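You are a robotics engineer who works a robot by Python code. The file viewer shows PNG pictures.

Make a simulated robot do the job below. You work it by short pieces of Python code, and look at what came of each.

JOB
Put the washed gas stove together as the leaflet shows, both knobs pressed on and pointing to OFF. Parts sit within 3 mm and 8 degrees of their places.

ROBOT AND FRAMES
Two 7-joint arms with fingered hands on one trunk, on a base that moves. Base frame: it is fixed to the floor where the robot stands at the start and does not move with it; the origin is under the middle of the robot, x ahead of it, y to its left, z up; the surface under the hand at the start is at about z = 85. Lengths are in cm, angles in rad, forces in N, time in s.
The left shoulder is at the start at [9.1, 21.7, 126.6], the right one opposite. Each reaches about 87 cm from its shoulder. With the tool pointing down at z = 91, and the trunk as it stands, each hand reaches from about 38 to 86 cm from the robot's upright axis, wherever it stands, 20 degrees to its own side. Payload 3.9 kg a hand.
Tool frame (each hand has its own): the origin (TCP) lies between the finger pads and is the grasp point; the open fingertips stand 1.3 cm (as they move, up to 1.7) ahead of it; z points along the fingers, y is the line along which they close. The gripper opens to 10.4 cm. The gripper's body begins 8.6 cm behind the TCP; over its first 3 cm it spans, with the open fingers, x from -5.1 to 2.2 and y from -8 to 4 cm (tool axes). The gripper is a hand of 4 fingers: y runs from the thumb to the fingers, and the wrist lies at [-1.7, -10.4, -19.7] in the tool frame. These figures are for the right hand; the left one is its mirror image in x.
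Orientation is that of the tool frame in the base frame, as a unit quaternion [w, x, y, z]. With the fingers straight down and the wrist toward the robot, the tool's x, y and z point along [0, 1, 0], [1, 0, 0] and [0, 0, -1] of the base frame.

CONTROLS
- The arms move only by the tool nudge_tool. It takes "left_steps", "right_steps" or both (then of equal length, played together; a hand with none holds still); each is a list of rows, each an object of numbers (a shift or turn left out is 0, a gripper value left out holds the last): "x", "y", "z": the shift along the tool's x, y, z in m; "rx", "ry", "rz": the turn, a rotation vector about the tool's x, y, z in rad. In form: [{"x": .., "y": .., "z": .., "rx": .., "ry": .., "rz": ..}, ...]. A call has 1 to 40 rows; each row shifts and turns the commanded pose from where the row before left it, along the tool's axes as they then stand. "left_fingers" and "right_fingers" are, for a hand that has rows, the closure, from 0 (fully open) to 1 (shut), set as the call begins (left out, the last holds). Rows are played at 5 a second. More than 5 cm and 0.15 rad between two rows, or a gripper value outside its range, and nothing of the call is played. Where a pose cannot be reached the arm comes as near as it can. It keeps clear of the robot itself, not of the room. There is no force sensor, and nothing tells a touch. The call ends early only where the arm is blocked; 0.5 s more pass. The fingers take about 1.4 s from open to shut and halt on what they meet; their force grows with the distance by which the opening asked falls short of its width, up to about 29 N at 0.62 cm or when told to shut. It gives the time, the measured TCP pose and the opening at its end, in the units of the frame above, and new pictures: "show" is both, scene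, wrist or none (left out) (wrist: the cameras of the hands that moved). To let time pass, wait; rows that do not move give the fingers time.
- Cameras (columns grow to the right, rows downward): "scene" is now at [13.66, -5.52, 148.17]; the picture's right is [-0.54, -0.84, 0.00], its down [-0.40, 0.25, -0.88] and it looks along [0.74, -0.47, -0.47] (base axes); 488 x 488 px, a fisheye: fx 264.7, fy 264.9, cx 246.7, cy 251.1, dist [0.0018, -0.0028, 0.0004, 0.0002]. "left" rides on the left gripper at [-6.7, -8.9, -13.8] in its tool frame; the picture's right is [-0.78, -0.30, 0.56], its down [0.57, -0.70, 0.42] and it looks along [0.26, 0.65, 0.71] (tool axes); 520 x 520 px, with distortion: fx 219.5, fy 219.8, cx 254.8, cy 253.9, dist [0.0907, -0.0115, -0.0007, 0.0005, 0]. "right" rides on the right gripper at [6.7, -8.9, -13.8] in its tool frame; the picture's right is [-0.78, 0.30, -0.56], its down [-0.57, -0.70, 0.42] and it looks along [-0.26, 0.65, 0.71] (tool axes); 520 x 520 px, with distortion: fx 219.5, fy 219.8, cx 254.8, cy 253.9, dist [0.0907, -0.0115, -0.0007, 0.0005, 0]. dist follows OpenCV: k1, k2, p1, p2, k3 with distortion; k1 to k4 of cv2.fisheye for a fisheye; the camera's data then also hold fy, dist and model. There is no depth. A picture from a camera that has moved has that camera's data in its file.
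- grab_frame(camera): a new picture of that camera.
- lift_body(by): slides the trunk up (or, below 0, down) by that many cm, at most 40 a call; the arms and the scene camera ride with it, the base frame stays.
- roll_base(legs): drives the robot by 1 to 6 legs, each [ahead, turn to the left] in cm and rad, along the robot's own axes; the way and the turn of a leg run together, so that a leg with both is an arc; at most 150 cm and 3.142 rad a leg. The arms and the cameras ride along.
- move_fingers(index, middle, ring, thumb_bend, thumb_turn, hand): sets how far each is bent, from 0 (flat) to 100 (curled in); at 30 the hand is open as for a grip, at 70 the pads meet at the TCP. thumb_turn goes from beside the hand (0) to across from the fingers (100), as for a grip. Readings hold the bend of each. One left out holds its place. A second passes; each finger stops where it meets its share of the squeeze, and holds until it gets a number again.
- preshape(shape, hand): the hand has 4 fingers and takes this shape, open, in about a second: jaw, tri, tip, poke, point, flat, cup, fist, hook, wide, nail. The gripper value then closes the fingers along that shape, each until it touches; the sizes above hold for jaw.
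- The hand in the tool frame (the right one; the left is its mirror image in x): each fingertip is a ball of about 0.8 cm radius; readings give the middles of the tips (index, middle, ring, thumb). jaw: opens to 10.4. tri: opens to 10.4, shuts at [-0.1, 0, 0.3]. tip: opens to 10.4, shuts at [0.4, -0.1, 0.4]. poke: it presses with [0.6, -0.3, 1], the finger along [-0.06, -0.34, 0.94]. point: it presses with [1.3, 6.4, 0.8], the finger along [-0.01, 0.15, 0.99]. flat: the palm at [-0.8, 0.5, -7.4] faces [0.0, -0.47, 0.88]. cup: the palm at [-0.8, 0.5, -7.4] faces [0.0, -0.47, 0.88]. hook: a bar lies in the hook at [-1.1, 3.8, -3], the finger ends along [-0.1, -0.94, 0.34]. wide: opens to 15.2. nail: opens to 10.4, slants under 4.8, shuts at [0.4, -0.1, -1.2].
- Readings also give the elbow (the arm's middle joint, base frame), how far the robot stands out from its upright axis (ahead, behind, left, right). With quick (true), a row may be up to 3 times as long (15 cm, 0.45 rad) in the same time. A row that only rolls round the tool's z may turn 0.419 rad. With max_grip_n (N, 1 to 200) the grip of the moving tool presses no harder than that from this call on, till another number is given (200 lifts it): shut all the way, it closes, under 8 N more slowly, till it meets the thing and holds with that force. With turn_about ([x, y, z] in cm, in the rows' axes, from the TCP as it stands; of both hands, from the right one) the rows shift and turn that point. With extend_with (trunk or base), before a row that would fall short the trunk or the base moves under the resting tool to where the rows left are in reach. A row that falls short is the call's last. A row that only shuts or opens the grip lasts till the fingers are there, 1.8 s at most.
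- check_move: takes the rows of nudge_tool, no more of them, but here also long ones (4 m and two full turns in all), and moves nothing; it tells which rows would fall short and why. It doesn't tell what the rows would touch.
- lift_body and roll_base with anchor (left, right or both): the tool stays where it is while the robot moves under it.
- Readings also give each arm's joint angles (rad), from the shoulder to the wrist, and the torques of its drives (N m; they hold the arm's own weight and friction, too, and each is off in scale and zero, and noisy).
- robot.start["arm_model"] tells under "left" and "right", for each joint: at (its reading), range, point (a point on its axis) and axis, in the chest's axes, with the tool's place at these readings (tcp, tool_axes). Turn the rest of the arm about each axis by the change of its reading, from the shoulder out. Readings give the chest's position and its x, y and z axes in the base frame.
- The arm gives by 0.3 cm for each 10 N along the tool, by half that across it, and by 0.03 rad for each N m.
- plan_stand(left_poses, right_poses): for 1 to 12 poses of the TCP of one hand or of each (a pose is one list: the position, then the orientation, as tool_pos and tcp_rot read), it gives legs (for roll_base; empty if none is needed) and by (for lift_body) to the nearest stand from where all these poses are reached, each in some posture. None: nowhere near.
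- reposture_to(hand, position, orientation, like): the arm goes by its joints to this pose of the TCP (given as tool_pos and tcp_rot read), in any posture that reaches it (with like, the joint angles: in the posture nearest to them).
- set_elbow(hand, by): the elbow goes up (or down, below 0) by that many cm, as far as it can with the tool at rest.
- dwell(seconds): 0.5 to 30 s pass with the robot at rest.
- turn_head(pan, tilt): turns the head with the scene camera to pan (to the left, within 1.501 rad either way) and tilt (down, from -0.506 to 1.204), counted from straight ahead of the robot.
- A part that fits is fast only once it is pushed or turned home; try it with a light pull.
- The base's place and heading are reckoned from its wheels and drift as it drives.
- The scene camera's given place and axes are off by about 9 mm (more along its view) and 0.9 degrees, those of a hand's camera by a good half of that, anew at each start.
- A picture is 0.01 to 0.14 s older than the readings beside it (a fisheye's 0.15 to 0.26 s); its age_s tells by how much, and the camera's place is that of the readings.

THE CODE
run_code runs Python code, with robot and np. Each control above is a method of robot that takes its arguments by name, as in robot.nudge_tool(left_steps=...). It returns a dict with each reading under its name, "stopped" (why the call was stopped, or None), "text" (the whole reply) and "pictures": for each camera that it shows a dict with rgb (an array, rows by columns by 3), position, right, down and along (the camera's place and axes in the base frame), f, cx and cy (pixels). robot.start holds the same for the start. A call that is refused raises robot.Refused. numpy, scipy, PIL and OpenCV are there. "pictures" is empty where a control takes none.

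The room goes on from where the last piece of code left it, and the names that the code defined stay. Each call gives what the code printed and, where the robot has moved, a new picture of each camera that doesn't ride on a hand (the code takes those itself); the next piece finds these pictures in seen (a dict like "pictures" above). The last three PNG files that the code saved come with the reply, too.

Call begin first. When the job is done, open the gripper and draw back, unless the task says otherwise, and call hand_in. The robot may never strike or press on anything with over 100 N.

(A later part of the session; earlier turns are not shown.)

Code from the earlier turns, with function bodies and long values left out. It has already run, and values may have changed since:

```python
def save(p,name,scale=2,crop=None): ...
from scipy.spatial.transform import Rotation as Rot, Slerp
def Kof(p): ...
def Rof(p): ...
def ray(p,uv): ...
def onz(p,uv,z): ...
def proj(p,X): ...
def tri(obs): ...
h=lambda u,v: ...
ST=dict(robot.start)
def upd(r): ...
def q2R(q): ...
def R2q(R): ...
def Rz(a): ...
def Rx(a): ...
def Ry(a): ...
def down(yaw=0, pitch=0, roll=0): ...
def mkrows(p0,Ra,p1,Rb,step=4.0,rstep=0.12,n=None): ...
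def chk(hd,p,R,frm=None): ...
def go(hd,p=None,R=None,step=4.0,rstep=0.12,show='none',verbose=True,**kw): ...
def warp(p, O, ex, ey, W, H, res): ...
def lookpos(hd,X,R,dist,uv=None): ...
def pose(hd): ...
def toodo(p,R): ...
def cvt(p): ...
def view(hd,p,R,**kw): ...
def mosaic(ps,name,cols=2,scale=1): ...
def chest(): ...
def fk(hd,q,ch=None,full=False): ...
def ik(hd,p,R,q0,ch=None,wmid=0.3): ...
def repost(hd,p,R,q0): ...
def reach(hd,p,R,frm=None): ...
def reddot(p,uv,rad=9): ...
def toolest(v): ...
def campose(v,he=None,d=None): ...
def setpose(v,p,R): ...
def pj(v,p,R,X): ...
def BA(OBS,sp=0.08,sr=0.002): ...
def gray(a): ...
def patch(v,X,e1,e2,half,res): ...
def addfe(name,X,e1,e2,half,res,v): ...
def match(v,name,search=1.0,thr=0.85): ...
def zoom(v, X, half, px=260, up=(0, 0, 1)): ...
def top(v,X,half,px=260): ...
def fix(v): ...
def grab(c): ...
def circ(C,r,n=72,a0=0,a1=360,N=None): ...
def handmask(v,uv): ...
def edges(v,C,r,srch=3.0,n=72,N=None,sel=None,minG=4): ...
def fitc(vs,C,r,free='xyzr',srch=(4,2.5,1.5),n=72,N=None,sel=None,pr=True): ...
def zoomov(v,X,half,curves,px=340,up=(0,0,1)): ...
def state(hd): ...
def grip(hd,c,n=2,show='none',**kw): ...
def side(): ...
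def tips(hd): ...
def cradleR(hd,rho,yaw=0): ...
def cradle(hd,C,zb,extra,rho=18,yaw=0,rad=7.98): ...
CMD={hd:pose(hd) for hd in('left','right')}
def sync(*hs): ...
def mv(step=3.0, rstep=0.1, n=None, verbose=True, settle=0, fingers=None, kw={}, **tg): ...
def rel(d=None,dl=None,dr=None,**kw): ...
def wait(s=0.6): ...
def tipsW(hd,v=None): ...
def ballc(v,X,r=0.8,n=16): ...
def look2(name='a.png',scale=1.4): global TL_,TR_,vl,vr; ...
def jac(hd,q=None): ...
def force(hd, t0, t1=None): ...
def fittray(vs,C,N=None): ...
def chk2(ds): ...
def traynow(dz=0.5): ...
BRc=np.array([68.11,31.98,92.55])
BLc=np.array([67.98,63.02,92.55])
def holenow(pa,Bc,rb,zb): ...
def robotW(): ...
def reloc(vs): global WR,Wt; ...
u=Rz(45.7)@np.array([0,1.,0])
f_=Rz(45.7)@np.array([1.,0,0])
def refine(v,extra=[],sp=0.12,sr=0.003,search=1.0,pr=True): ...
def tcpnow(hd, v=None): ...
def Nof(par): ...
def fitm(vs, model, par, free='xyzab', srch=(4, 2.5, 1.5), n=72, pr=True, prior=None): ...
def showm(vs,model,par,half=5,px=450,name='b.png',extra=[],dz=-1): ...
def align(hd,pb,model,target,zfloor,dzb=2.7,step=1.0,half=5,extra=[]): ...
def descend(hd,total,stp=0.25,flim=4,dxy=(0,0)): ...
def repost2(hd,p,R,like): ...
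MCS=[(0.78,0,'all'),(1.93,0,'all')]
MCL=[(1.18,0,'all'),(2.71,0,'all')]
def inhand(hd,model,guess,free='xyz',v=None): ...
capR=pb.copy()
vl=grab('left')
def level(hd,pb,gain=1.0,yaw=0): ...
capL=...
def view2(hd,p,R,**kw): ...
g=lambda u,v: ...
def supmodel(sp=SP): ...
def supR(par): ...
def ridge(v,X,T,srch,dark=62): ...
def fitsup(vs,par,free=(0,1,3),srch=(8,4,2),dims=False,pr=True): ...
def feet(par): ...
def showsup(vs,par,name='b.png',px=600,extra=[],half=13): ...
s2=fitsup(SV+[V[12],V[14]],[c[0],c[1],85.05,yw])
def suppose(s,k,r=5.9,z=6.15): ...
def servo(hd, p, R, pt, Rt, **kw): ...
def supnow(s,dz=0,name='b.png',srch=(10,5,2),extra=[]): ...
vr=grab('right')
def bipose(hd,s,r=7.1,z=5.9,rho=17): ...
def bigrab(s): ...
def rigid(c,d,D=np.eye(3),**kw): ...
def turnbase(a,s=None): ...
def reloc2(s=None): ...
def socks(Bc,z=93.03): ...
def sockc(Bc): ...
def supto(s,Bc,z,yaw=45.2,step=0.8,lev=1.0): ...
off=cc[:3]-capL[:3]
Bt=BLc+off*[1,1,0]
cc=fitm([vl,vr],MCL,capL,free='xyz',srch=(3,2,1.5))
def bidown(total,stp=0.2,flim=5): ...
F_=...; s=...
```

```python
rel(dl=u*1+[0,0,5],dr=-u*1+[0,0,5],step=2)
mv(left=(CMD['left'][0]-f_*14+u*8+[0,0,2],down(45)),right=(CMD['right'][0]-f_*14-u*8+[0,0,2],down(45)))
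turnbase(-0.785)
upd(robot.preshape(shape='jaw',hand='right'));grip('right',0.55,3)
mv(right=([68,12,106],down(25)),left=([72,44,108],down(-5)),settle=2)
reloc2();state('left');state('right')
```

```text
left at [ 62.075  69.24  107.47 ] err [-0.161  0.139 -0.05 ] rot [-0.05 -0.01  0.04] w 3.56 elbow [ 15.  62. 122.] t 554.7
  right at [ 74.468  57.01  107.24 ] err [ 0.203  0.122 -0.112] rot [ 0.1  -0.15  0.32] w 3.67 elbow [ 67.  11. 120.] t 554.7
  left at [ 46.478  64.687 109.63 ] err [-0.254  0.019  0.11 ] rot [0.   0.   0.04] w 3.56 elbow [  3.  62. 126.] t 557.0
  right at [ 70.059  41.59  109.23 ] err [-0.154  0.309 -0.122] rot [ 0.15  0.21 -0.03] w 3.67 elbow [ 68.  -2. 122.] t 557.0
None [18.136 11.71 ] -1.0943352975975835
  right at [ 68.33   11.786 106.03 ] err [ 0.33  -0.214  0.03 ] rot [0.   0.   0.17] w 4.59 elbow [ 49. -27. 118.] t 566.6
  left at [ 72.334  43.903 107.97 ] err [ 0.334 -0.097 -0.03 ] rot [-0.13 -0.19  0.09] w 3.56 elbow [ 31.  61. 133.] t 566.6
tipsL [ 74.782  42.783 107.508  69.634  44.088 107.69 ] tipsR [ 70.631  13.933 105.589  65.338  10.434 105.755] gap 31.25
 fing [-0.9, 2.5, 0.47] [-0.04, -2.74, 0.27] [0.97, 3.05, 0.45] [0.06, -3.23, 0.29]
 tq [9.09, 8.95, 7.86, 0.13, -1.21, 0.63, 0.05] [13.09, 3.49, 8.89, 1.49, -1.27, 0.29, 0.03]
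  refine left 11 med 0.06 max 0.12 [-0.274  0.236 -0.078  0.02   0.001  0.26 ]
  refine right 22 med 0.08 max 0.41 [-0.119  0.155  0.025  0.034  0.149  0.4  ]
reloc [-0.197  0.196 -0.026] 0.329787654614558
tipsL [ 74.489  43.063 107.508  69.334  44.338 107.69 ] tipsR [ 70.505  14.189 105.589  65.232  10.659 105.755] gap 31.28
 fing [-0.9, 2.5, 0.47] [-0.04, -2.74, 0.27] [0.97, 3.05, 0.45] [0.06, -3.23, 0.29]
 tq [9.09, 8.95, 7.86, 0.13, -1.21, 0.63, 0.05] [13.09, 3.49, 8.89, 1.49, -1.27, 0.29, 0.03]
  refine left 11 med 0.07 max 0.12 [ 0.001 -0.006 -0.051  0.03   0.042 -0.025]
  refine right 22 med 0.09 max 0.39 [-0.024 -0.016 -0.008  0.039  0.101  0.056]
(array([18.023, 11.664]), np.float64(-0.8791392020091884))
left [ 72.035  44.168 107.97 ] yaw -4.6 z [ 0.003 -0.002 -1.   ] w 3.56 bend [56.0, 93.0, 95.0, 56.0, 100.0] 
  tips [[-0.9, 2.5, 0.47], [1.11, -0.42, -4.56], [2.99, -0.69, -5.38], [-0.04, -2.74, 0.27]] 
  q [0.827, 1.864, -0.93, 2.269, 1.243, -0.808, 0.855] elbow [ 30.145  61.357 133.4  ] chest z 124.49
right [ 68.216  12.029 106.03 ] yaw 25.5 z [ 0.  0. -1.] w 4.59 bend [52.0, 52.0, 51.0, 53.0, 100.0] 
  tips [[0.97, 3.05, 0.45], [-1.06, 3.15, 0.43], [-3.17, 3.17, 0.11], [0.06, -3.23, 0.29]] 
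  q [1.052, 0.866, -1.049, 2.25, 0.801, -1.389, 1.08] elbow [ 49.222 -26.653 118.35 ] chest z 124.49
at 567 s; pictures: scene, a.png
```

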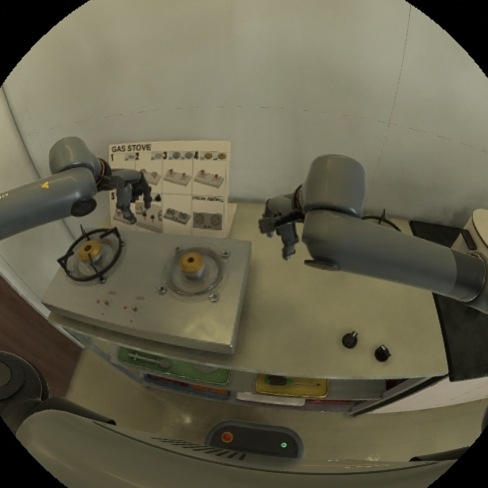

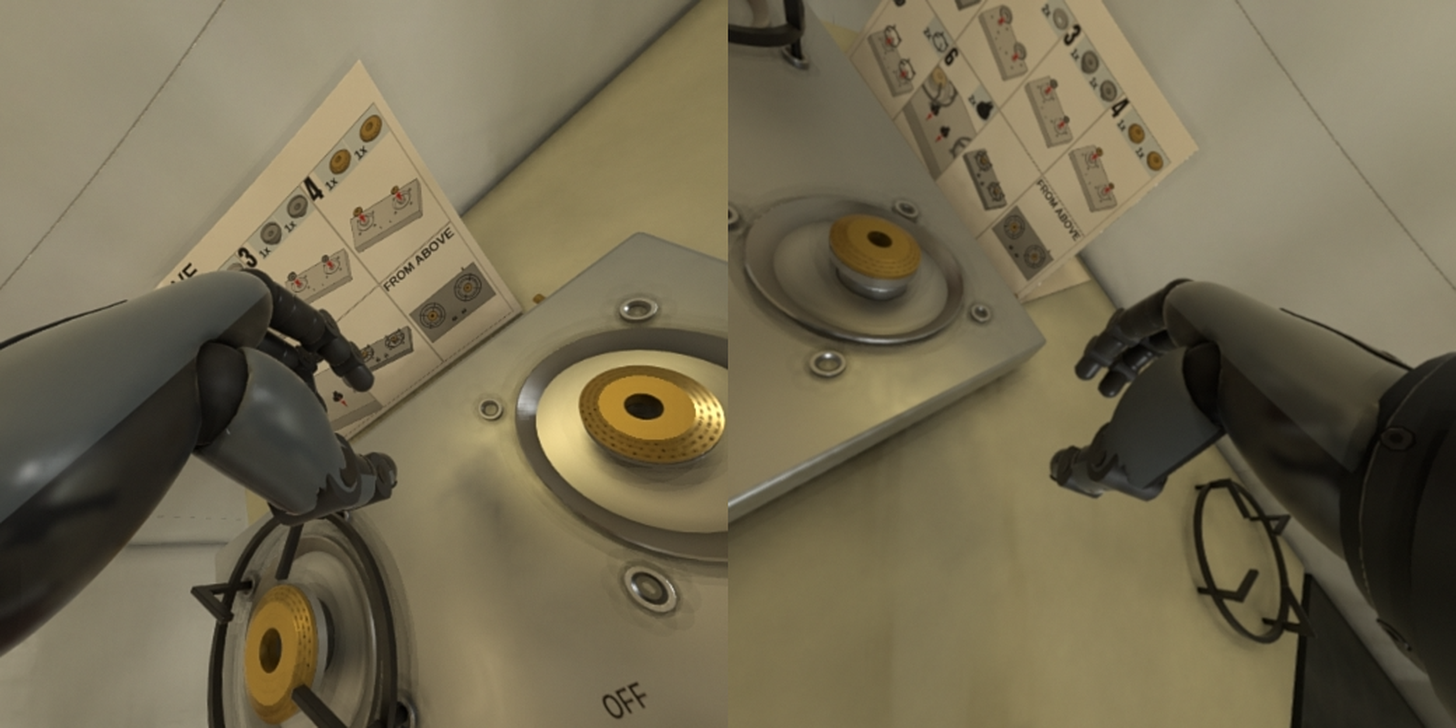

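```python
def suppose2(s,k,r=7.8,z=6.15):
    a=s[3]+90*k;u=np.array([np.cos(np.radians(a)),np.sin(np.radians(a)),0])
    return np.array(s[:3])+u*r+[0,0,z],down(a-90)
pg,Rg=suppose2(s2,2);print(pg,reach('right',[69,-17,91.2],down(90),frm=[([78,-12,102],down(50)),(pg+[0,0,5],Rg),(pg,Rg)]))
mv(right=([78,-12,102],down(50)));mv(right=(pg+[0,0,4.5],Rg),step=2.5,settle=1);state('right')
mv(left=([76,26,107],down(-25,5)));mv(left=([80,6,102],down(-38,12)),settle=2);state('left')
look2();refine(vl);s=fitsup([vl,vr],s2);showsup([vl,vr],s)
```

```text
[ 85.148 -18.427  91.2  ] True
  right at [ 78.271 -12.232 102.07 ] err [ 0.271 -0.232  0.07 ] rot [ 0.23 -0.03 -0.15] w 4.59 elbow [ 40. -36. 122.] t 568.9
  right at [ 85.166 -18.649  95.83 ] err [ 0.018 -0.222  0.13 ] rot [0.09 0.24 0.13] w 4.59 elbow [ 49. -27. 119.] t 570.6
right [ 85.166 -18.649  95.83 ] yaw 75.6 z [-0.004  0.002 -1.   ] w 4.59 bend [52.0, 52.0, 51.0, 53.0, 100.0] 
  tips [[0.97, 3.05, 0.45], [-1.06, 3.15, 0.43], [-3.17, 3.17, 0.11], [0.06, -3.23, 0.29]] 
  q [1.035, 0.862, -0.787, 0.937, 1.829, -1.346, -1.211] elbow [ 49.154 -27.291 119.06 ] chest z 124.7
  left at [ 75.891  25.798 106.6  ] err [-0.109 -0.202 -0.4  ] rot [-0.16 -0.17 -0.13] w 3.56 elbow [ 42.  59. 125.] t 572.6
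  left at [ 79.895   6.086 102.24 ] err [-0.105  0.086  0.24 ] rot [-0.09 -0.14 -0.06] w 3.56 elbow [ 52.  46. 118.] t 574.7
left [ 79.895   6.086 102.24 ] yaw -38.1 z [ 0.166 -0.13  -0.978] w 3.56 bend [56.0, 93.0, 95.0, 56.0, 100.0] 
  tips [[-0.9, 2.5, 0.47], [1.11, -0.42, -4.56], [2.99, -0.69, -5.38], [-0.04, -2.74, 0.27]] 
  q [1.096, 0.756, -1.187, 1.831, 0.688, -0.869, 0.84] elbow [ 51.767  46.387 117.63 ] chest z 124.48
tipsL [ 81.385   3.827 102.238  77.843   7.682 101.327] tipsR [ 84.897 -15.326  95.213  84.212 -21.635  95.378] gap 24.23
 fing [-0.9, 2.5, 0.47] [-0.04, -2.74, 0.27] [0.97, 3.05, 0.45] [0.06, -3.23, 0.29]
 tq [16.11, 4.22, 9.27, 4.61, -1.27, 0.8, 0.08] [18.03, 8.03, 7.08, 1.91, 0.0, 0.12, 0.04]
  refine: no marks
  sup [ 92.585 -20.315  85.05  -15.161] tilt [0. 0.] n [68, 60] med 0.67 inl 0.59
at 575 s; pictures: scene, a.png, b.png
```

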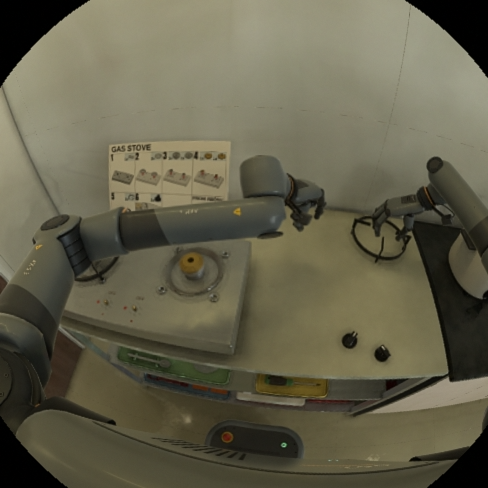

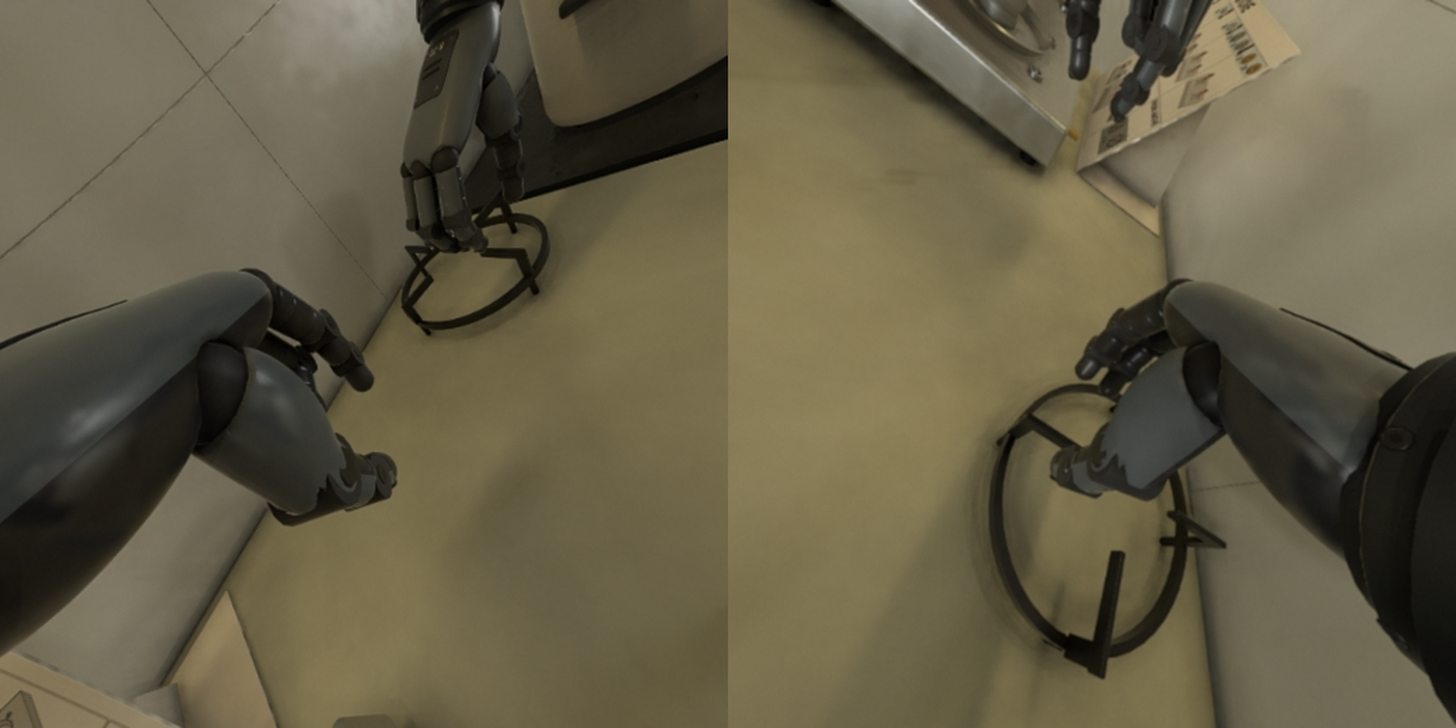

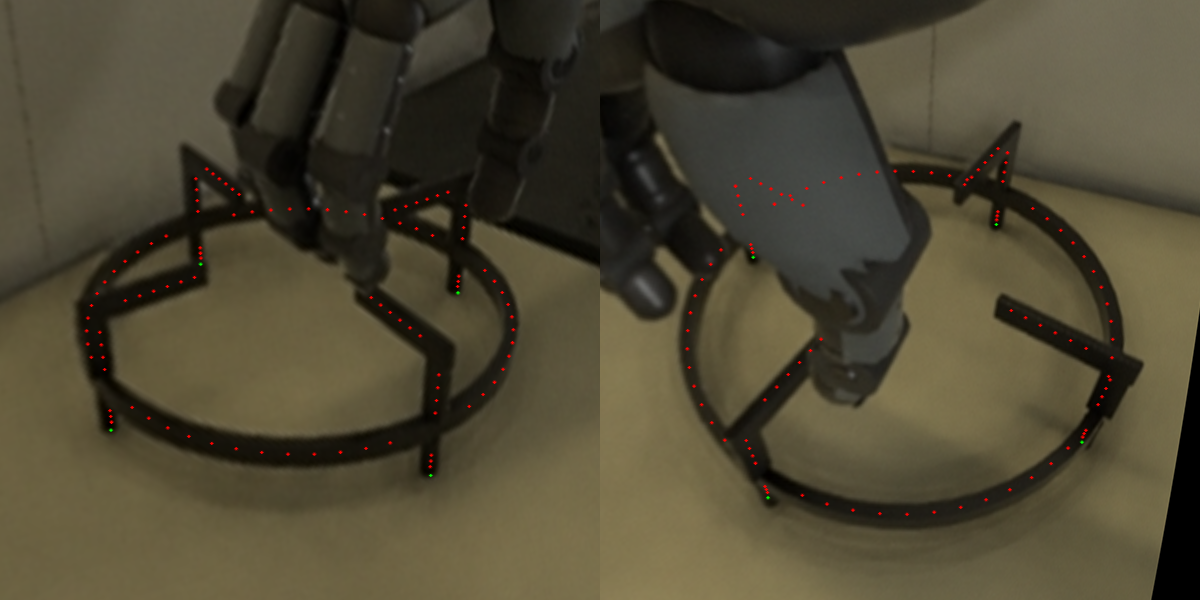

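```python
s=fitsup([vr],s);p,R=tcpnow('right',vr);pg,Rg=suppose2(s,2)
servo('right',p,R,pg,Rg,step=1,settle=2)
grip('right',0.85,2);grip('right',1.0,1,max_grip_n=200)
c,Rc=CMD['right'];mv(right=(c+[-8,0.5,0.1],Rz(7)@Rc),step=0.6,rstep=0.02,settle=1)
s=s.copy();s[0]-=7.8;s[1]+=1.2;s[3]+=7;s=supnow(s,name=None)
c,Rc=CMD['right'];mv(right=(c+[-8,0.5,0],Rz(7)@Rc),step=0.6,rstep=0.02,settle=1)
s[0]-=7.8;s[1]+=1.2;s[3]+=5
rel(dr=[0,0,-0.1],n=1,verbose=False);grip('right',0.55,4);rel(dr=[0,0,5],step=1.5,settle=2)
look2(None);s2=fitsup([vl,vr],np.r_[s[:2],85.05,s[3]],srch=(12,6,2));showsup([vl,vr],s2);state('right')
```

```text
sup [ 92.493 -20.374  85.05  -14.738] tilt [0. 0.] n [61] med 0.44 inl 0.82 
  right at [ 84.876 -18.332  91.11 ] err [-0.146 -0.037 -0.126] rot [-0.12 -0.07 -0.3 ] w 4.59 elbow [ 49. -26. 117.] t 576.1
  right at [ 77.158 -17.872  91.41 ] err [ 0.137 -0.077  0.074] rot [ 0.01 -0.18 -0.3 ] w 0.0 elbow [ 43. -33. 117.] t 583.1
tipsL [ 81.519   3.643 102.221  77.982   7.501 101.308] tipsR [ 76.514 -16.934  90.926  77.039 -18.626  91.106] gap 23.35
 fing [-0.9, 2.5, 0.47] [-0.04, -2.74, 0.27] [0.76, 0.8, 0.44] [0.0, -0.8, 0.26]
 tq [16.25, 3.81, 8.56, 4.26, -1.22, 0.74, 0.02] [16.24, 9.4, 9.44, 2.09, 0.05, 0.15, 0.11]
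  sup [ 84.903 -19.579  85.059 -12.069] tilt [0.3 0.9] n [50, 49] med 0.42 inl 0.84 
  feet z [84.913 85.077 85.204 85.04 ]
  right at [ 69.13  -17.336  91.44 ] err [ 0.108 -0.041  0.104] rot [ 0.19  0.09 -0.08] w 0.0 elbow [ 37. -37. 119.] t 586.8
  right at [ 69.091 -17.585  96.38 ] err [ 0.069 -0.29   0.144] rot [ 0.21 -0.02 -0.19] w 4.73 elbow [ 37. -37. 122.] t 590.8
tipsL [ 81.48    3.657 102.248  77.943   7.515 101.334] tipsR [ 68.104 -14.382  95.951  68.892 -20.686  96.15 ] gap 23.12
 fing [-0.9, 2.5, 0.47] [-0.04, -2.74, 0.27] [0.94, 3.11, 0.39] [0.05, -3.18, 0.17]
 tq [16.45, 3.82, 8.8, 4.41, -1.23, 0.65, 0.08] [12.44, 9.39, 9.44, 0.44, 0.03, 0.1, 0.04]
  sup [ 76.878 -18.417  85.05   -7.271] tilt [0. 0.] n [47, 63] med 0.57 inl 0.68 
right [ 69.091 -17.585  96.38 ] yaw 89.0 z [ 0.003  0.005 -1.   ] w 4.73 bend [52.0, 53.0, 52.0, 51.0, 100.0] 
  tips [[0.94, 3.11, 0.39], [-1.01, 3.15, 0.44], [-3.21, 3.07, 0.02], [0.05, -3.18, 0.17]] 
  q [0.639, 1.347, -0.677, 1.77, 2.021, -1.236, -1.173] elbow [ 36.71  -37.163 121.52 ] chest z 124.72
at 591 s; pictures: scene, b.png
```

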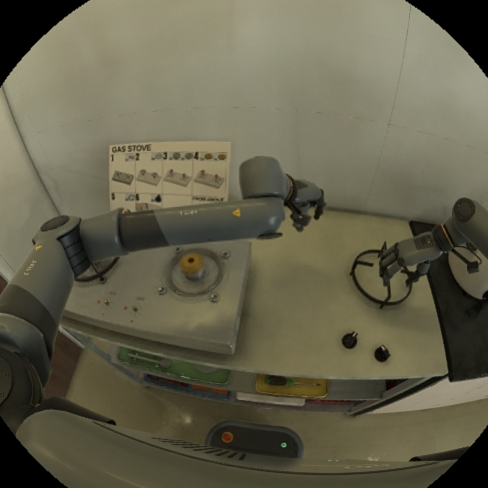

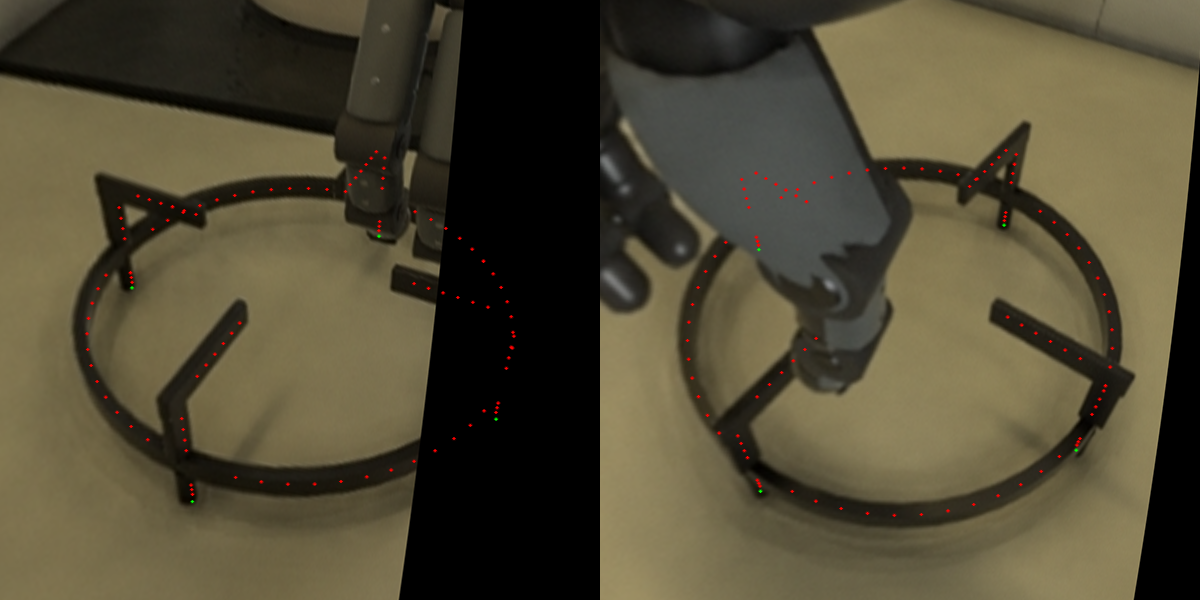

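```python
pr_,Rr_=bipose('right',s2);pl_,Rl_=bipose('left',s2)
print(reach('right',pr_,Rr_,frm=[([72,-22,99],down(40)),(pr_+[0,0,6],Rr_)]),reach('left',pl_,Rl_,frm=[(pl_+[0,3,10],Rl_)]))
mv(right=([72,-22,99],down(40)),step=2.5);mv(right=(pr_+[0,0,6],Rr_),step=2.5)
upd(robot.preshape(shape='tip',hand='right'));grip('right',0.62,3);grip('left',0.62,3)
mv(left=(pl_+[0,3,10],Rl_))
mv(left=(pl_+[0,0,3],Rl_),right=(pr_+[0,0,3],Rr_),step=2,settle=2);state('left');state('right')
look2();s=fitsup([vl,vr],s2);showsup([vl,vr],s)
```

```text
True True
  right at [ 72.193 -22.023  99.07 ] err [ 0.193 -0.023  0.07 ] rot [ 0.36  0.04 -0.04] w 4.73 elbow [ 32. -39. 127.] t 593.0
  right at [ 75.884 -25.878  97.31 ] err [-0.039  0.02   0.181] rot [0.16 0.08 0.08] w 4.73 elbow [ 32. -39. 126.] t 595.5
  left at [ 77.783  -8.226 101.22 ] err [-0.049 -0.29   0.091] rot [-0.24 -0.22 -0.25] w 3.8 elbow [ 54.  32. 115.] t 601.2
  left at [ 77.843 -10.855  93.97 ] err [ 0.011  0.082 -0.159] rot [-0.14 -0.3  -0.3 ] w 3.8 elbow [ 53.  29. 113.] t 603.3
  right at [ 76.072 -26.022  94.27 ] err [ 0.149 -0.124  0.141] rot [-0.01  0.04  0.18] w 3.77 elbow [ 32. -39. 124.] t 603.3
left [ 77.843 -10.855  93.97 ] yaw -7.6 z [-0.034 -0.292 -0.956] w 3.8 bend [55.0, 93.0, 95.0, 55.0, 100.0] 
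  tips [[-0.94, 2.74, 0.52], [1.11, -0.42, -4.56], [2.99, -0.69, -5.38], [0.04, -2.8, 0.26]] 
  q [1.126, 0.126, -1.248, 1.271, 0.515, -1.056, 1.477] elbow [ 52.773  29.078 113.03 ] chest z 124.77
right [ 76.072 -26.022  94.27 ] yaw -7.1 z [ 0.035  0.29  -0.956] w 3.77 bend [55.0, 93.0, 95.0, 57.0, 100.0] 
  tips [[0.89, 2.64, 0.43], [-1.13, -0.33, -4.59], [-3.0, -0.73, -5.44], [-0.03, -2.84, 0.33]] 
  q [0.459, 1.534, -0.831, 1.888, 1.138, -0.531, 0.908] elbow [ 32.062 -38.93  123.52 ] chest z 124.77
tipsL [ 80.446 -12.372  93.86   75.088 -10.639  93.797] tipsR [ 78.8   -25.367  94.112  73.249 -25.592  93.941] gap 13.97
 fing [-0.94, 2.74, 0.52] [0.04, -2.8, 0.26] [0.89, 2.64, 0.43] [-0.03, -2.84, 0.33]
 tq [16.35, 0.44, 6.78, 5.8, -1.37, 0.48, 0.04] [10.4, 11.03, 9.53, 0.02, -0.88, 0.59, 0.04]
  sup [ 76.949 -18.386  85.05   -7.08 ] tilt [0. 0.] n [69, 68] med 0.35 inl 0.85
at 603 s; pictures: scene, a.png, b.png
```

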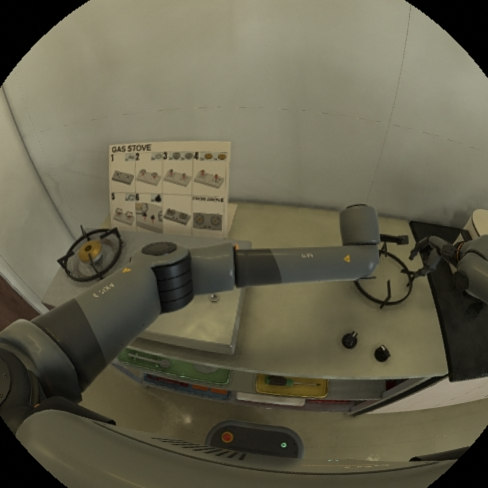

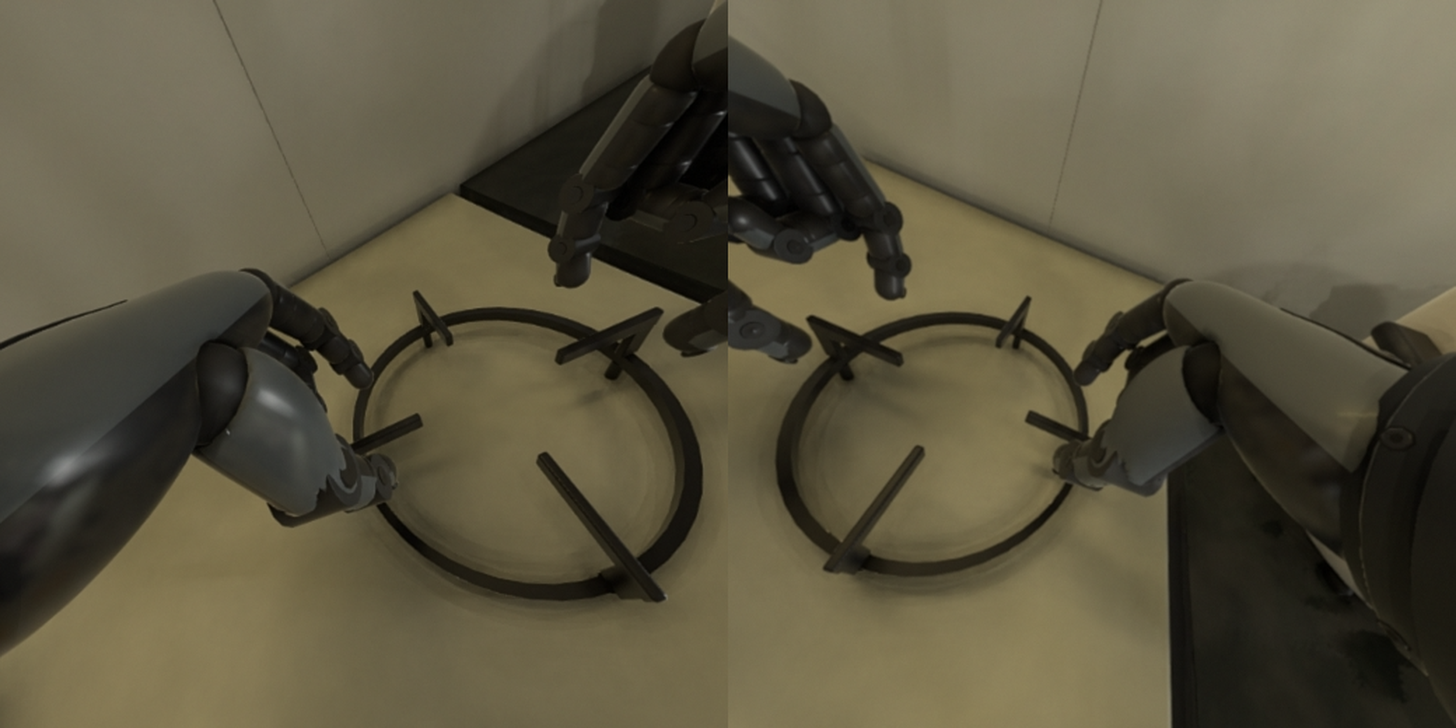

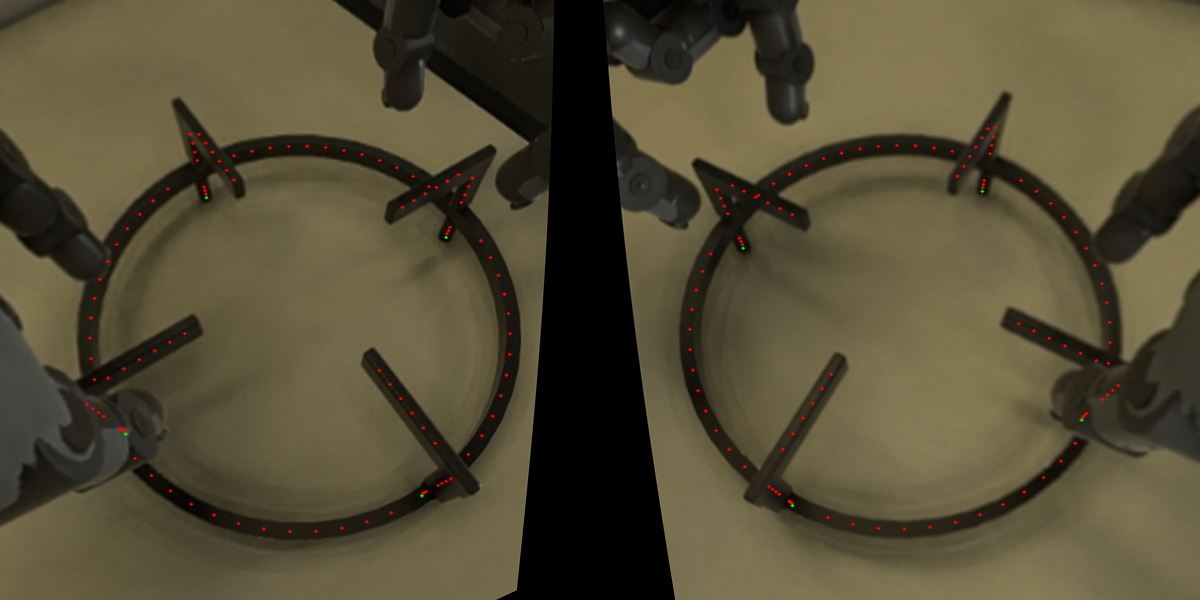

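```python
print(s, pose('left'), pose('right'))
```

```text
[ 76.949 -18.386  85.05   -7.08    0.      0.   ] (array([ 77.843, -10.855,  93.97 ]), array([[ 0.128,  0.991, -0.034],
       [ 0.947, -0.132, -0.292],
       [-0.294,  0.006, -0.956]])) (array([ 76.072, -26.022,  94.27 ]), array([[ 0.118,  0.992,  0.035],
       [ 0.949, -0.124,  0.29 ],
       [ 0.292, -0.001, -0.956]]))
at 603 s; pictures: none, as the robot has not moved
```

```python
s=bigrab(s); s0=supnow(s,name=None,srch=(4,2)); rel([0,0,2],step=0.3,settle=2); s=supnow(s0,np.array([0,0,2]))
print(s)
```

```text
tipsL [ 80.446 -12.372  93.86   75.088 -10.639  93.797] tipsR [ 78.8   -25.367  94.112  73.249 -25.592  93.941] gap 13.97
 fing [-0.94, 2.74, 0.52] [0.04, -2.8, 0.26] [0.89, 2.64, 0.43] [-0.03, -2.84, 0.33]
 tq [16.35, 0.44, 6.78, 5.8, -1.37, 0.48, 0.04] [10.4, 11.03, 9.53, 0.02, -0.88, 0.59, 0.04]
  sup [ 76.949 -18.385  85.05   -7.086] tilt [0. 0.] n [68, 68] med 0.35 inl 0.85 
  left at [ 77.805 -11.059  91.15 ] err [-0.039 -0.191 -0.038] rot [-0.17 -0.37 -0.27] w 3.8 elbow [ 52.  29. 112.] t 604.9
  right at [ 75.938 -25.875  90.88 ] err [ 0.056 -0.118 -0.113] rot [-0.07  0.06  0.17] w 3.77 elbow [ 33. -39. 121.] t 604.9
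tipsL [ 78.276 -11.855  91.046  77.029 -10.881  90.904] tipsR [ 76.584 -25.255  90.726  75.127 -25.817  90.58 ] gap 14.17
 fing [-0.71, 0.47, 0.34] [0.12, -0.88, 0.23] [0.65, 0.59, 0.39] [-0.11, -0.78, 0.31]
 tq [16.61, 1.56, 6.68, 5.13, -1.72, 0.25, -0.2] [10.36, 12.79, 9.52, -0.51, -1.15, 0.39, -0.2]
  sup [ 76.817 -18.372  84.938  -6.459] tilt [-0.3 -0.6] n [54, 54] med 0.44 inl 0.67 
  feet z [85.032 84.899 84.843 84.976]
  left at [ 77.824 -11.028  93.21 ] err [-0.02  -0.16   0.022] rot [-0.4  -0.44  0.06] w 0.13 elbow [ 53.  29. 112.] t 610.8
  right at [ 76.053 -25.767  93.04 ] err [ 0.171 -0.009  0.047] rot [-0.03 -0.04 -0.21] w 0.0 elbow [ 32. -39. 123.] t 610.8
tipsL [ 78.284 -11.87   93.063  77.04  -10.892  92.918] tipsR [ 76.665 -25.14   92.825  75.209 -25.705  92.677] gap 14.04
 fing [-0.71, 0.47, 0.34] [0.12, -0.88, 0.23] [0.65, 0.59, 0.39] [-0.11, -0.78, 0.31]
 tq [17.27, 2.11, 7.46, 5.59, -1.65, 0.16, -0.21] [10.07, 13.88, 10.18, -0.68, -1.29, 0.37, -0.16]
  sup [ 76.932 -18.344  87.133  -6.666] tilt [-0.3 -1.3] n [57, 61] med 0.31 inl 0.81 
  feet z [87.349 87.107 86.918 87.16 ]
[ 76.932 -18.344  87.133  -6.666  -0.006  -0.023]
at 611 s; pictures: scene, b.png
```

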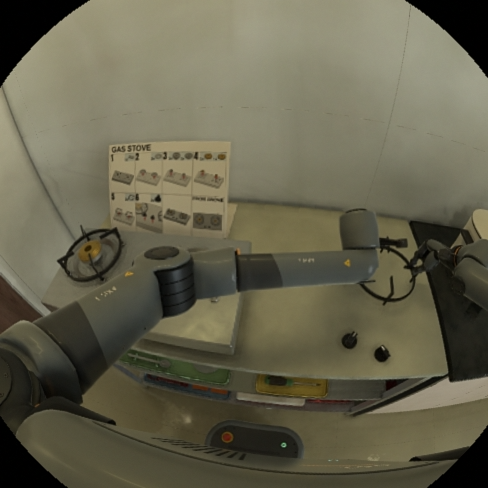

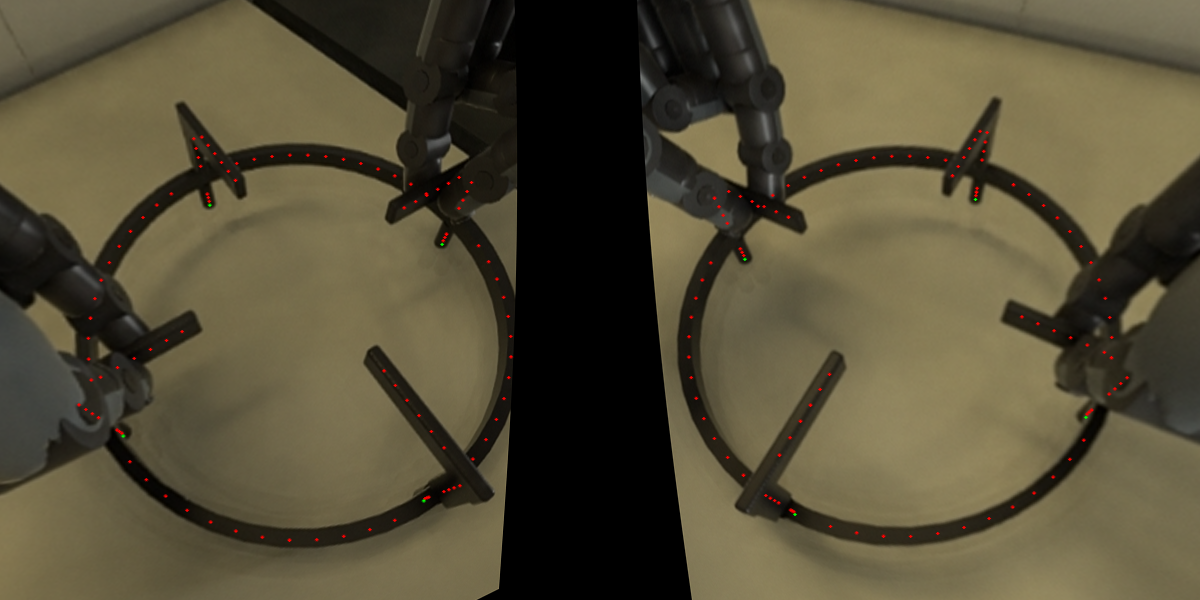

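```python
print(chk2([[0,0,12],[-8,8.7,0]]))
rel([0,0,12.2],step=1.0,settle=2); s=supnow(s,np.array([0,0,12.2]),name=None)
d=np.array([68.3,-9.7,99.3])-s[:3]
rigid(s[:3],d,Rz(-s[3]),step=1.0,rstep=0.03,settle=2); s[:3]+=d; s[3]=0
s=supnow(s); print(s, ST['left_joint angles'] if 'left_joint angles' in ST else [k for k in ST])
```

```text
every row is in reach
True
  left at [ 77.938 -10.965 105.33 ] err [ 0.094 -0.096 -0.058] rot [-0.14 -0.47  0.16] w 0.13 elbow [ 54.  29. 117.] t 614.0
  right at [ 75.979 -25.868 105.25 ] err [ 0.096 -0.11   0.057] rot [-0.21  0.11 -0.34] w 0.0 elbow [ 30. -39. 129.] t 614.0
tipsL [ 78.399 -11.822 105.224  77.173 -10.941 105.152] tipsR [ 76.646 -25.175 105.054  75.189 -25.739 104.91 ] gap 14.08
 fing [-0.71, 0.47, 0.34] [0.01, -0.85, 0.19] [0.65, 0.59, 0.39] [-0.11, -0.78, 0.31]
 tq [17.83, 2.95, 8.63, 4.64, -1.8, 0.39, -0.14] [10.84, 11.68, 10.31, -2.21, -1.17, 0.54, -0.19]
  sup [ 77.012 -18.378  99.245  -7.218] tilt [-0.7 -1.7] n [47, 66] med 0.40 inl 0.73 
  feet z [99.532 99.174 98.958 99.316]
  left at [ 68.259  -2.223 105.32 ] err [ 0.077 -0.078 -0.123] rot [-0.18 -0.48 -0.15] w 0.08 elbow [ 53.  38. 113.] t 617.4
  right at [ 68.389 -17.26  105.38 ] err [ 0.283 -0.097  0.132] rot [ 0.05 -0.07 -0.41] w 0.0 elbow [ 27. -38. 135.] t 617.4
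tipsL [ 68.733  -3.053 105.201  67.409  -2.328 105.128] tipsR [ 68.931 -16.487 105.162  67.535 -17.178 105.029] gap 14.14
 fing [-0.71, 0.47, 0.34] [0.01, -0.85, 0.19] [0.65, 0.59, 0.39] [-0.06, -0.8, 0.31]
 tq [15.01, 2.0, 8.57, 5.89, -1.59, -0.05, -0.23] [8.21, 10.14, 8.67, -3.25, -1.14, 0.3, -0.19]
  sup [68.324 -9.757 99.371  0.625] tilt [-1.  -1.3] n [54, 64] med 0.19 inl 0.92 
  feet z [99.584 99.203 99.157 99.538]
[68.324 -9.757 99.371  0.625 -0.018 -0.023] [1.044, 0.429, -1.11, 2.004, 0.501, -1.567, 1.679]
at 617 s; pictures: scene, b.png
```

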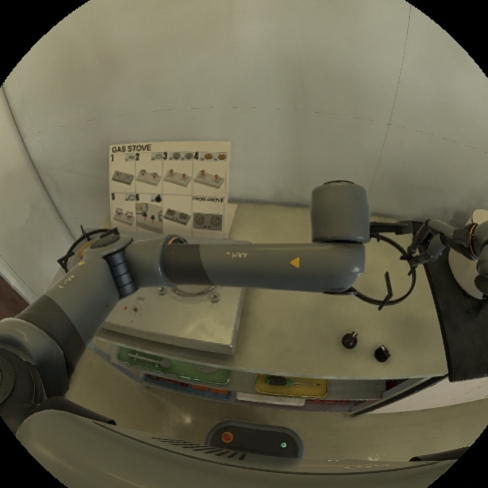

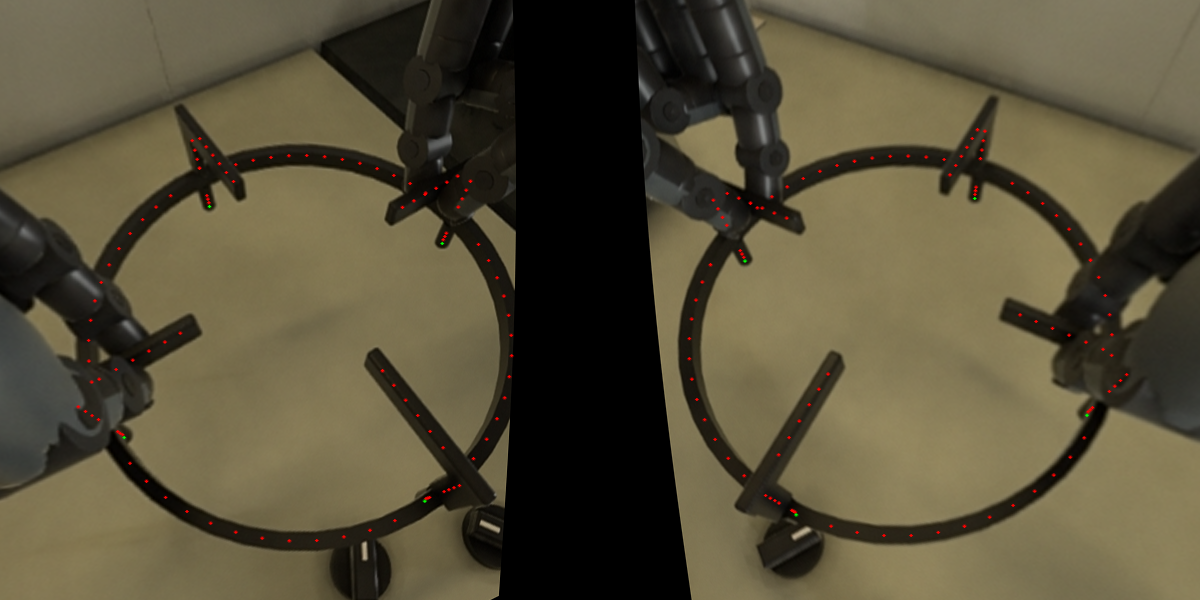

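```python
s=turnbase(0.79,s); s=reloc2(s); s=supnow(s,extra=[sockc(BRc)]); print(s)
```

```text
None [17.817 11.492] 44.15534349527351
tipsL [ 64.423  36.894 105.124  63.002  36.452 105.04 ] tipsR [ 73.967  27.416 105.154  73.457  25.944 105.018] gap 9.99
 fing [-0.69, 0.46, 0.32] [0.01, -0.85, 0.19] [0.65, 0.59, 0.39] [-0.06, -0.8, 0.31]
 tq [15.21, 1.32, 7.98, 5.99, -1.66, 0.27, -0.1] [8.02, 10.29, 8.65, -2.44, -1.06, 0.66, -0.13]
  refine left 29 med 0.09 max 0.31 [ 0.1   -0.237 -0.002  0.119  0.024 -0.353]
  refine right 22 med 0.07 max 0.24 [ 0.179 -0.202  0.093 -0.032  0.138 -0.286]
reloc [ 0.139 -0.22   0.045] -0.3192470715244897
tipsL [ 64.626  36.662 105.124  63.202  36.229 105.04 ] tipsR [ 74.116  27.131 105.154  73.598  25.663 105.018] gap 10.05
 fing [-0.69, 0.46, 0.32] [0.01, -0.85, 0.19] [0.65, 0.59, 0.39] [-0.06, -0.8, 0.31]
 tq [15.21, 1.32, 7.98, 5.99, -1.66, 0.27, -0.1] [8.02, 10.29, 8.65, -2.44, -1.06, 0.66, -0.13]
  refine left 29 med 0.09 max 0.30 [-0.057 -0.035  0.004  0.112  0.031 -0.029]
  refine right 22 med 0.08 max 0.22 [ 0.022  0.031  0.043 -0.015  0.053  0.022]
(array([17.878, 11.52 ]), np.float64(43.836096423749034))
tipsL [ 64.626  36.662 105.124  63.202  36.229 105.04 ] tipsR [ 74.116  27.131 105.154  73.598  25.663 105.018] gap 10.05
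 fing [-0.69, 0.46, 0.32] [0.01, -0.85, 0.19] [0.65, 0.59, 0.39] [-0.06, -0.8, 0.31]
 tq [15.21, 1.32, 7.98, 5.99, -1.66, 0.27, -0.1] [8.02, 10.29, 8.65, -2.44, -1.06, 0.66, -0.13]
  sup [68.995 31.547 99.328 45.144] tilt [ 0.2 -2. ] n [53, 63] med 0.20 inl 0.89 
  feet z [99.577 99.132 99.078 99.523]
[68.995 31.547 99.328 45.144  0.004 -0.034]
at 621 s; pictures: scene, a.png, b.png
```

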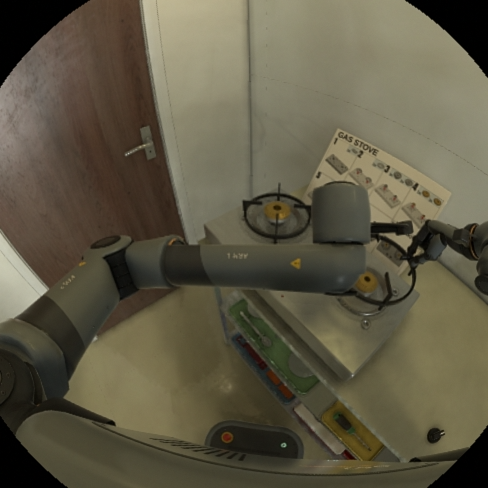

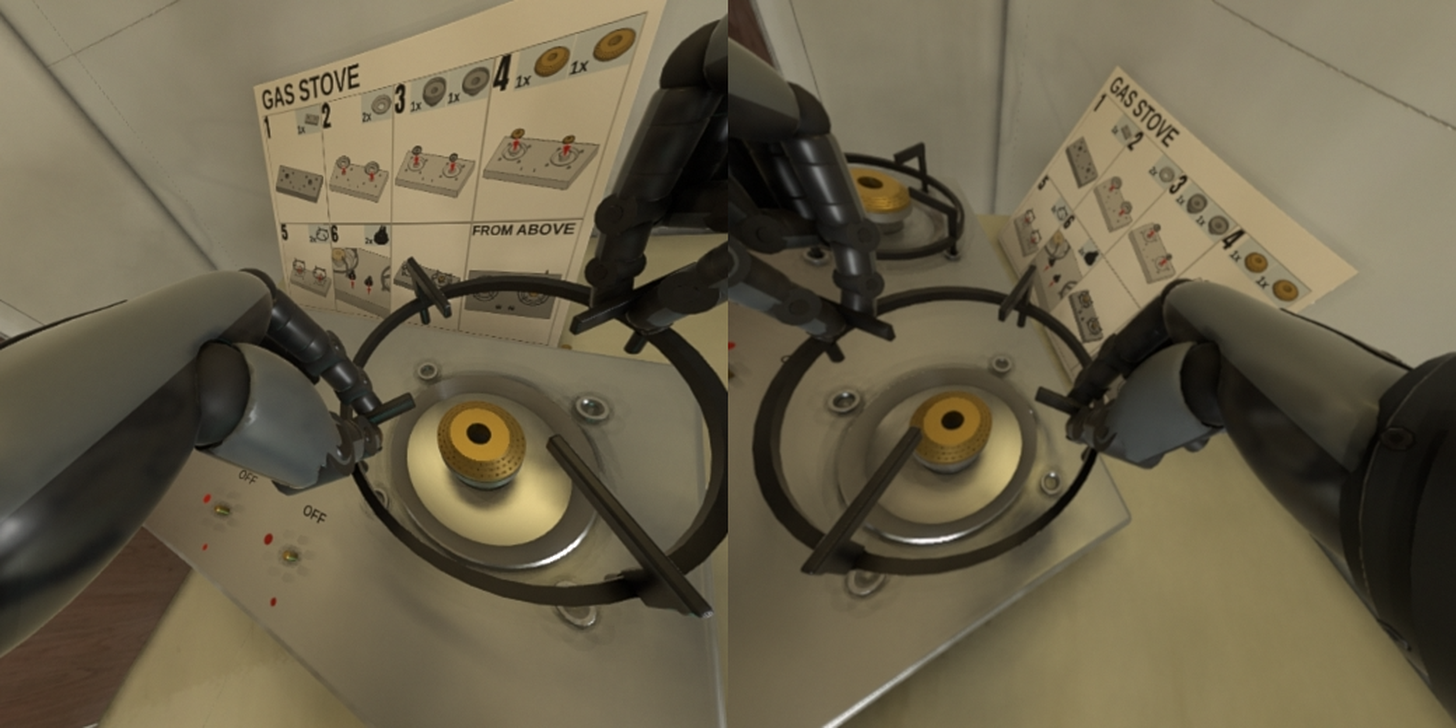

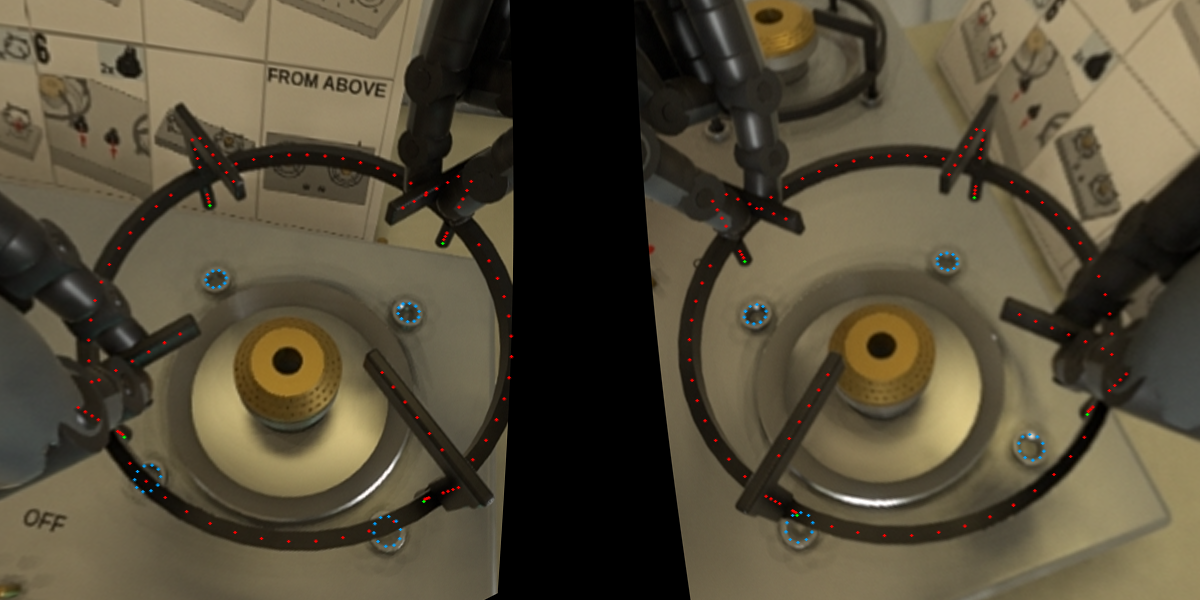

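```python
s=supto(s,BRc,99.2); s=supto(s,BRc,94.0)
print(fitm([vl,vr],MCS,capR,free='xyz'),capR)
```

```text
left at [ 62.964  37.567 105.18 ] err [-0.13   0.184 -0.034] rot [ 0.03  0.08 -0.16] w 0.11 elbow [ 24.  55. 114.] t 621.8
  right at [ 73.471  26.753 105.11 ] err [-0.072  0.117  0.016] rot [0.08 0.08 0.14] w 0.0 elbow [ 60. -17. 134.] t 621.8
tipsL [ 63.861  37.3   105.077  62.436  36.866 105.045] tipsR [ 73.32   27.703 104.943  72.802  26.233 104.833] gap 10.11
 fing [-0.69, 0.46, 0.32] [0.01, -0.85, 0.19] [0.65, 0.59, 0.39] [-0.06, -0.8, 0.31]
 tq [14.75, 2.44, 8.09, 5.91, -1.76, 0.11, -0.16] [8.65, 10.0, 8.78, -3.01, -1.27, 0.37, -0.13]
  sup [68.047 32.051 99.244 44.73 ] tilt [-0.2 -0.1] n [53, 67] med 0.21 inl 0.87 
  feet z [99.233 99.218 99.255 99.27 ]
  feet - sockets [[-0.01, 0.02], [-0.01, 0.12], [-0.12, 0.12], [-0.12, 0.02]]
  left at [ 63.122  37.342 100.12 ] err [0.002 0.088 0.13 ] rot [-0.14  0.02 -0.63] w 0.11 elbow [ 23.  55. 111.] t 623.6
  right at [73.485 26.627 99.7  ] err [-0.172  0.034 -0.129] rot [-0.2   0.09  0.44] w 0.0 elbow [ 61. -17. 130.] t 623.6
tipsL [64.029 37.128 99.988 62.603 36.695 99.956] tipsR [73.438 27.617 99.609 72.99  26.142 99.487] gap 10.03
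 fing [-0.69, 0.46, 0.32] [0.01, -0.85, 0.19] [0.65, 0.59, 0.39] [-0.1, -0.76, 0.31]
 tq [14.39, 2.01, 8.07, 6.26, -1.84, 0.12, -0.12] [8.09, 10.88, 8.89, -1.05, -1.19, 0.41, -0.14]
  sup [68.165 31.935 93.916 44.779] tilt [0.3 0.4] n [49, 58] med 0.15 inl 0.89 
  feet z [93.91  93.999 93.922 93.833]
  feet - sockets [[0.1, -0.09], [0.1, 0.0], [0.01, 0.0], [0.01, -0.09]]
  fitm [68.125 32.033 97.26 ] tilt deg [-0. -0.] n 282 med 0.11 inl 0.96
[68.125 32.033 97.26  -0.001 -0.001] [68.191 31.978 97.215 -0.001 -0.001]
at 624 s; pictures: scene, b.png
```

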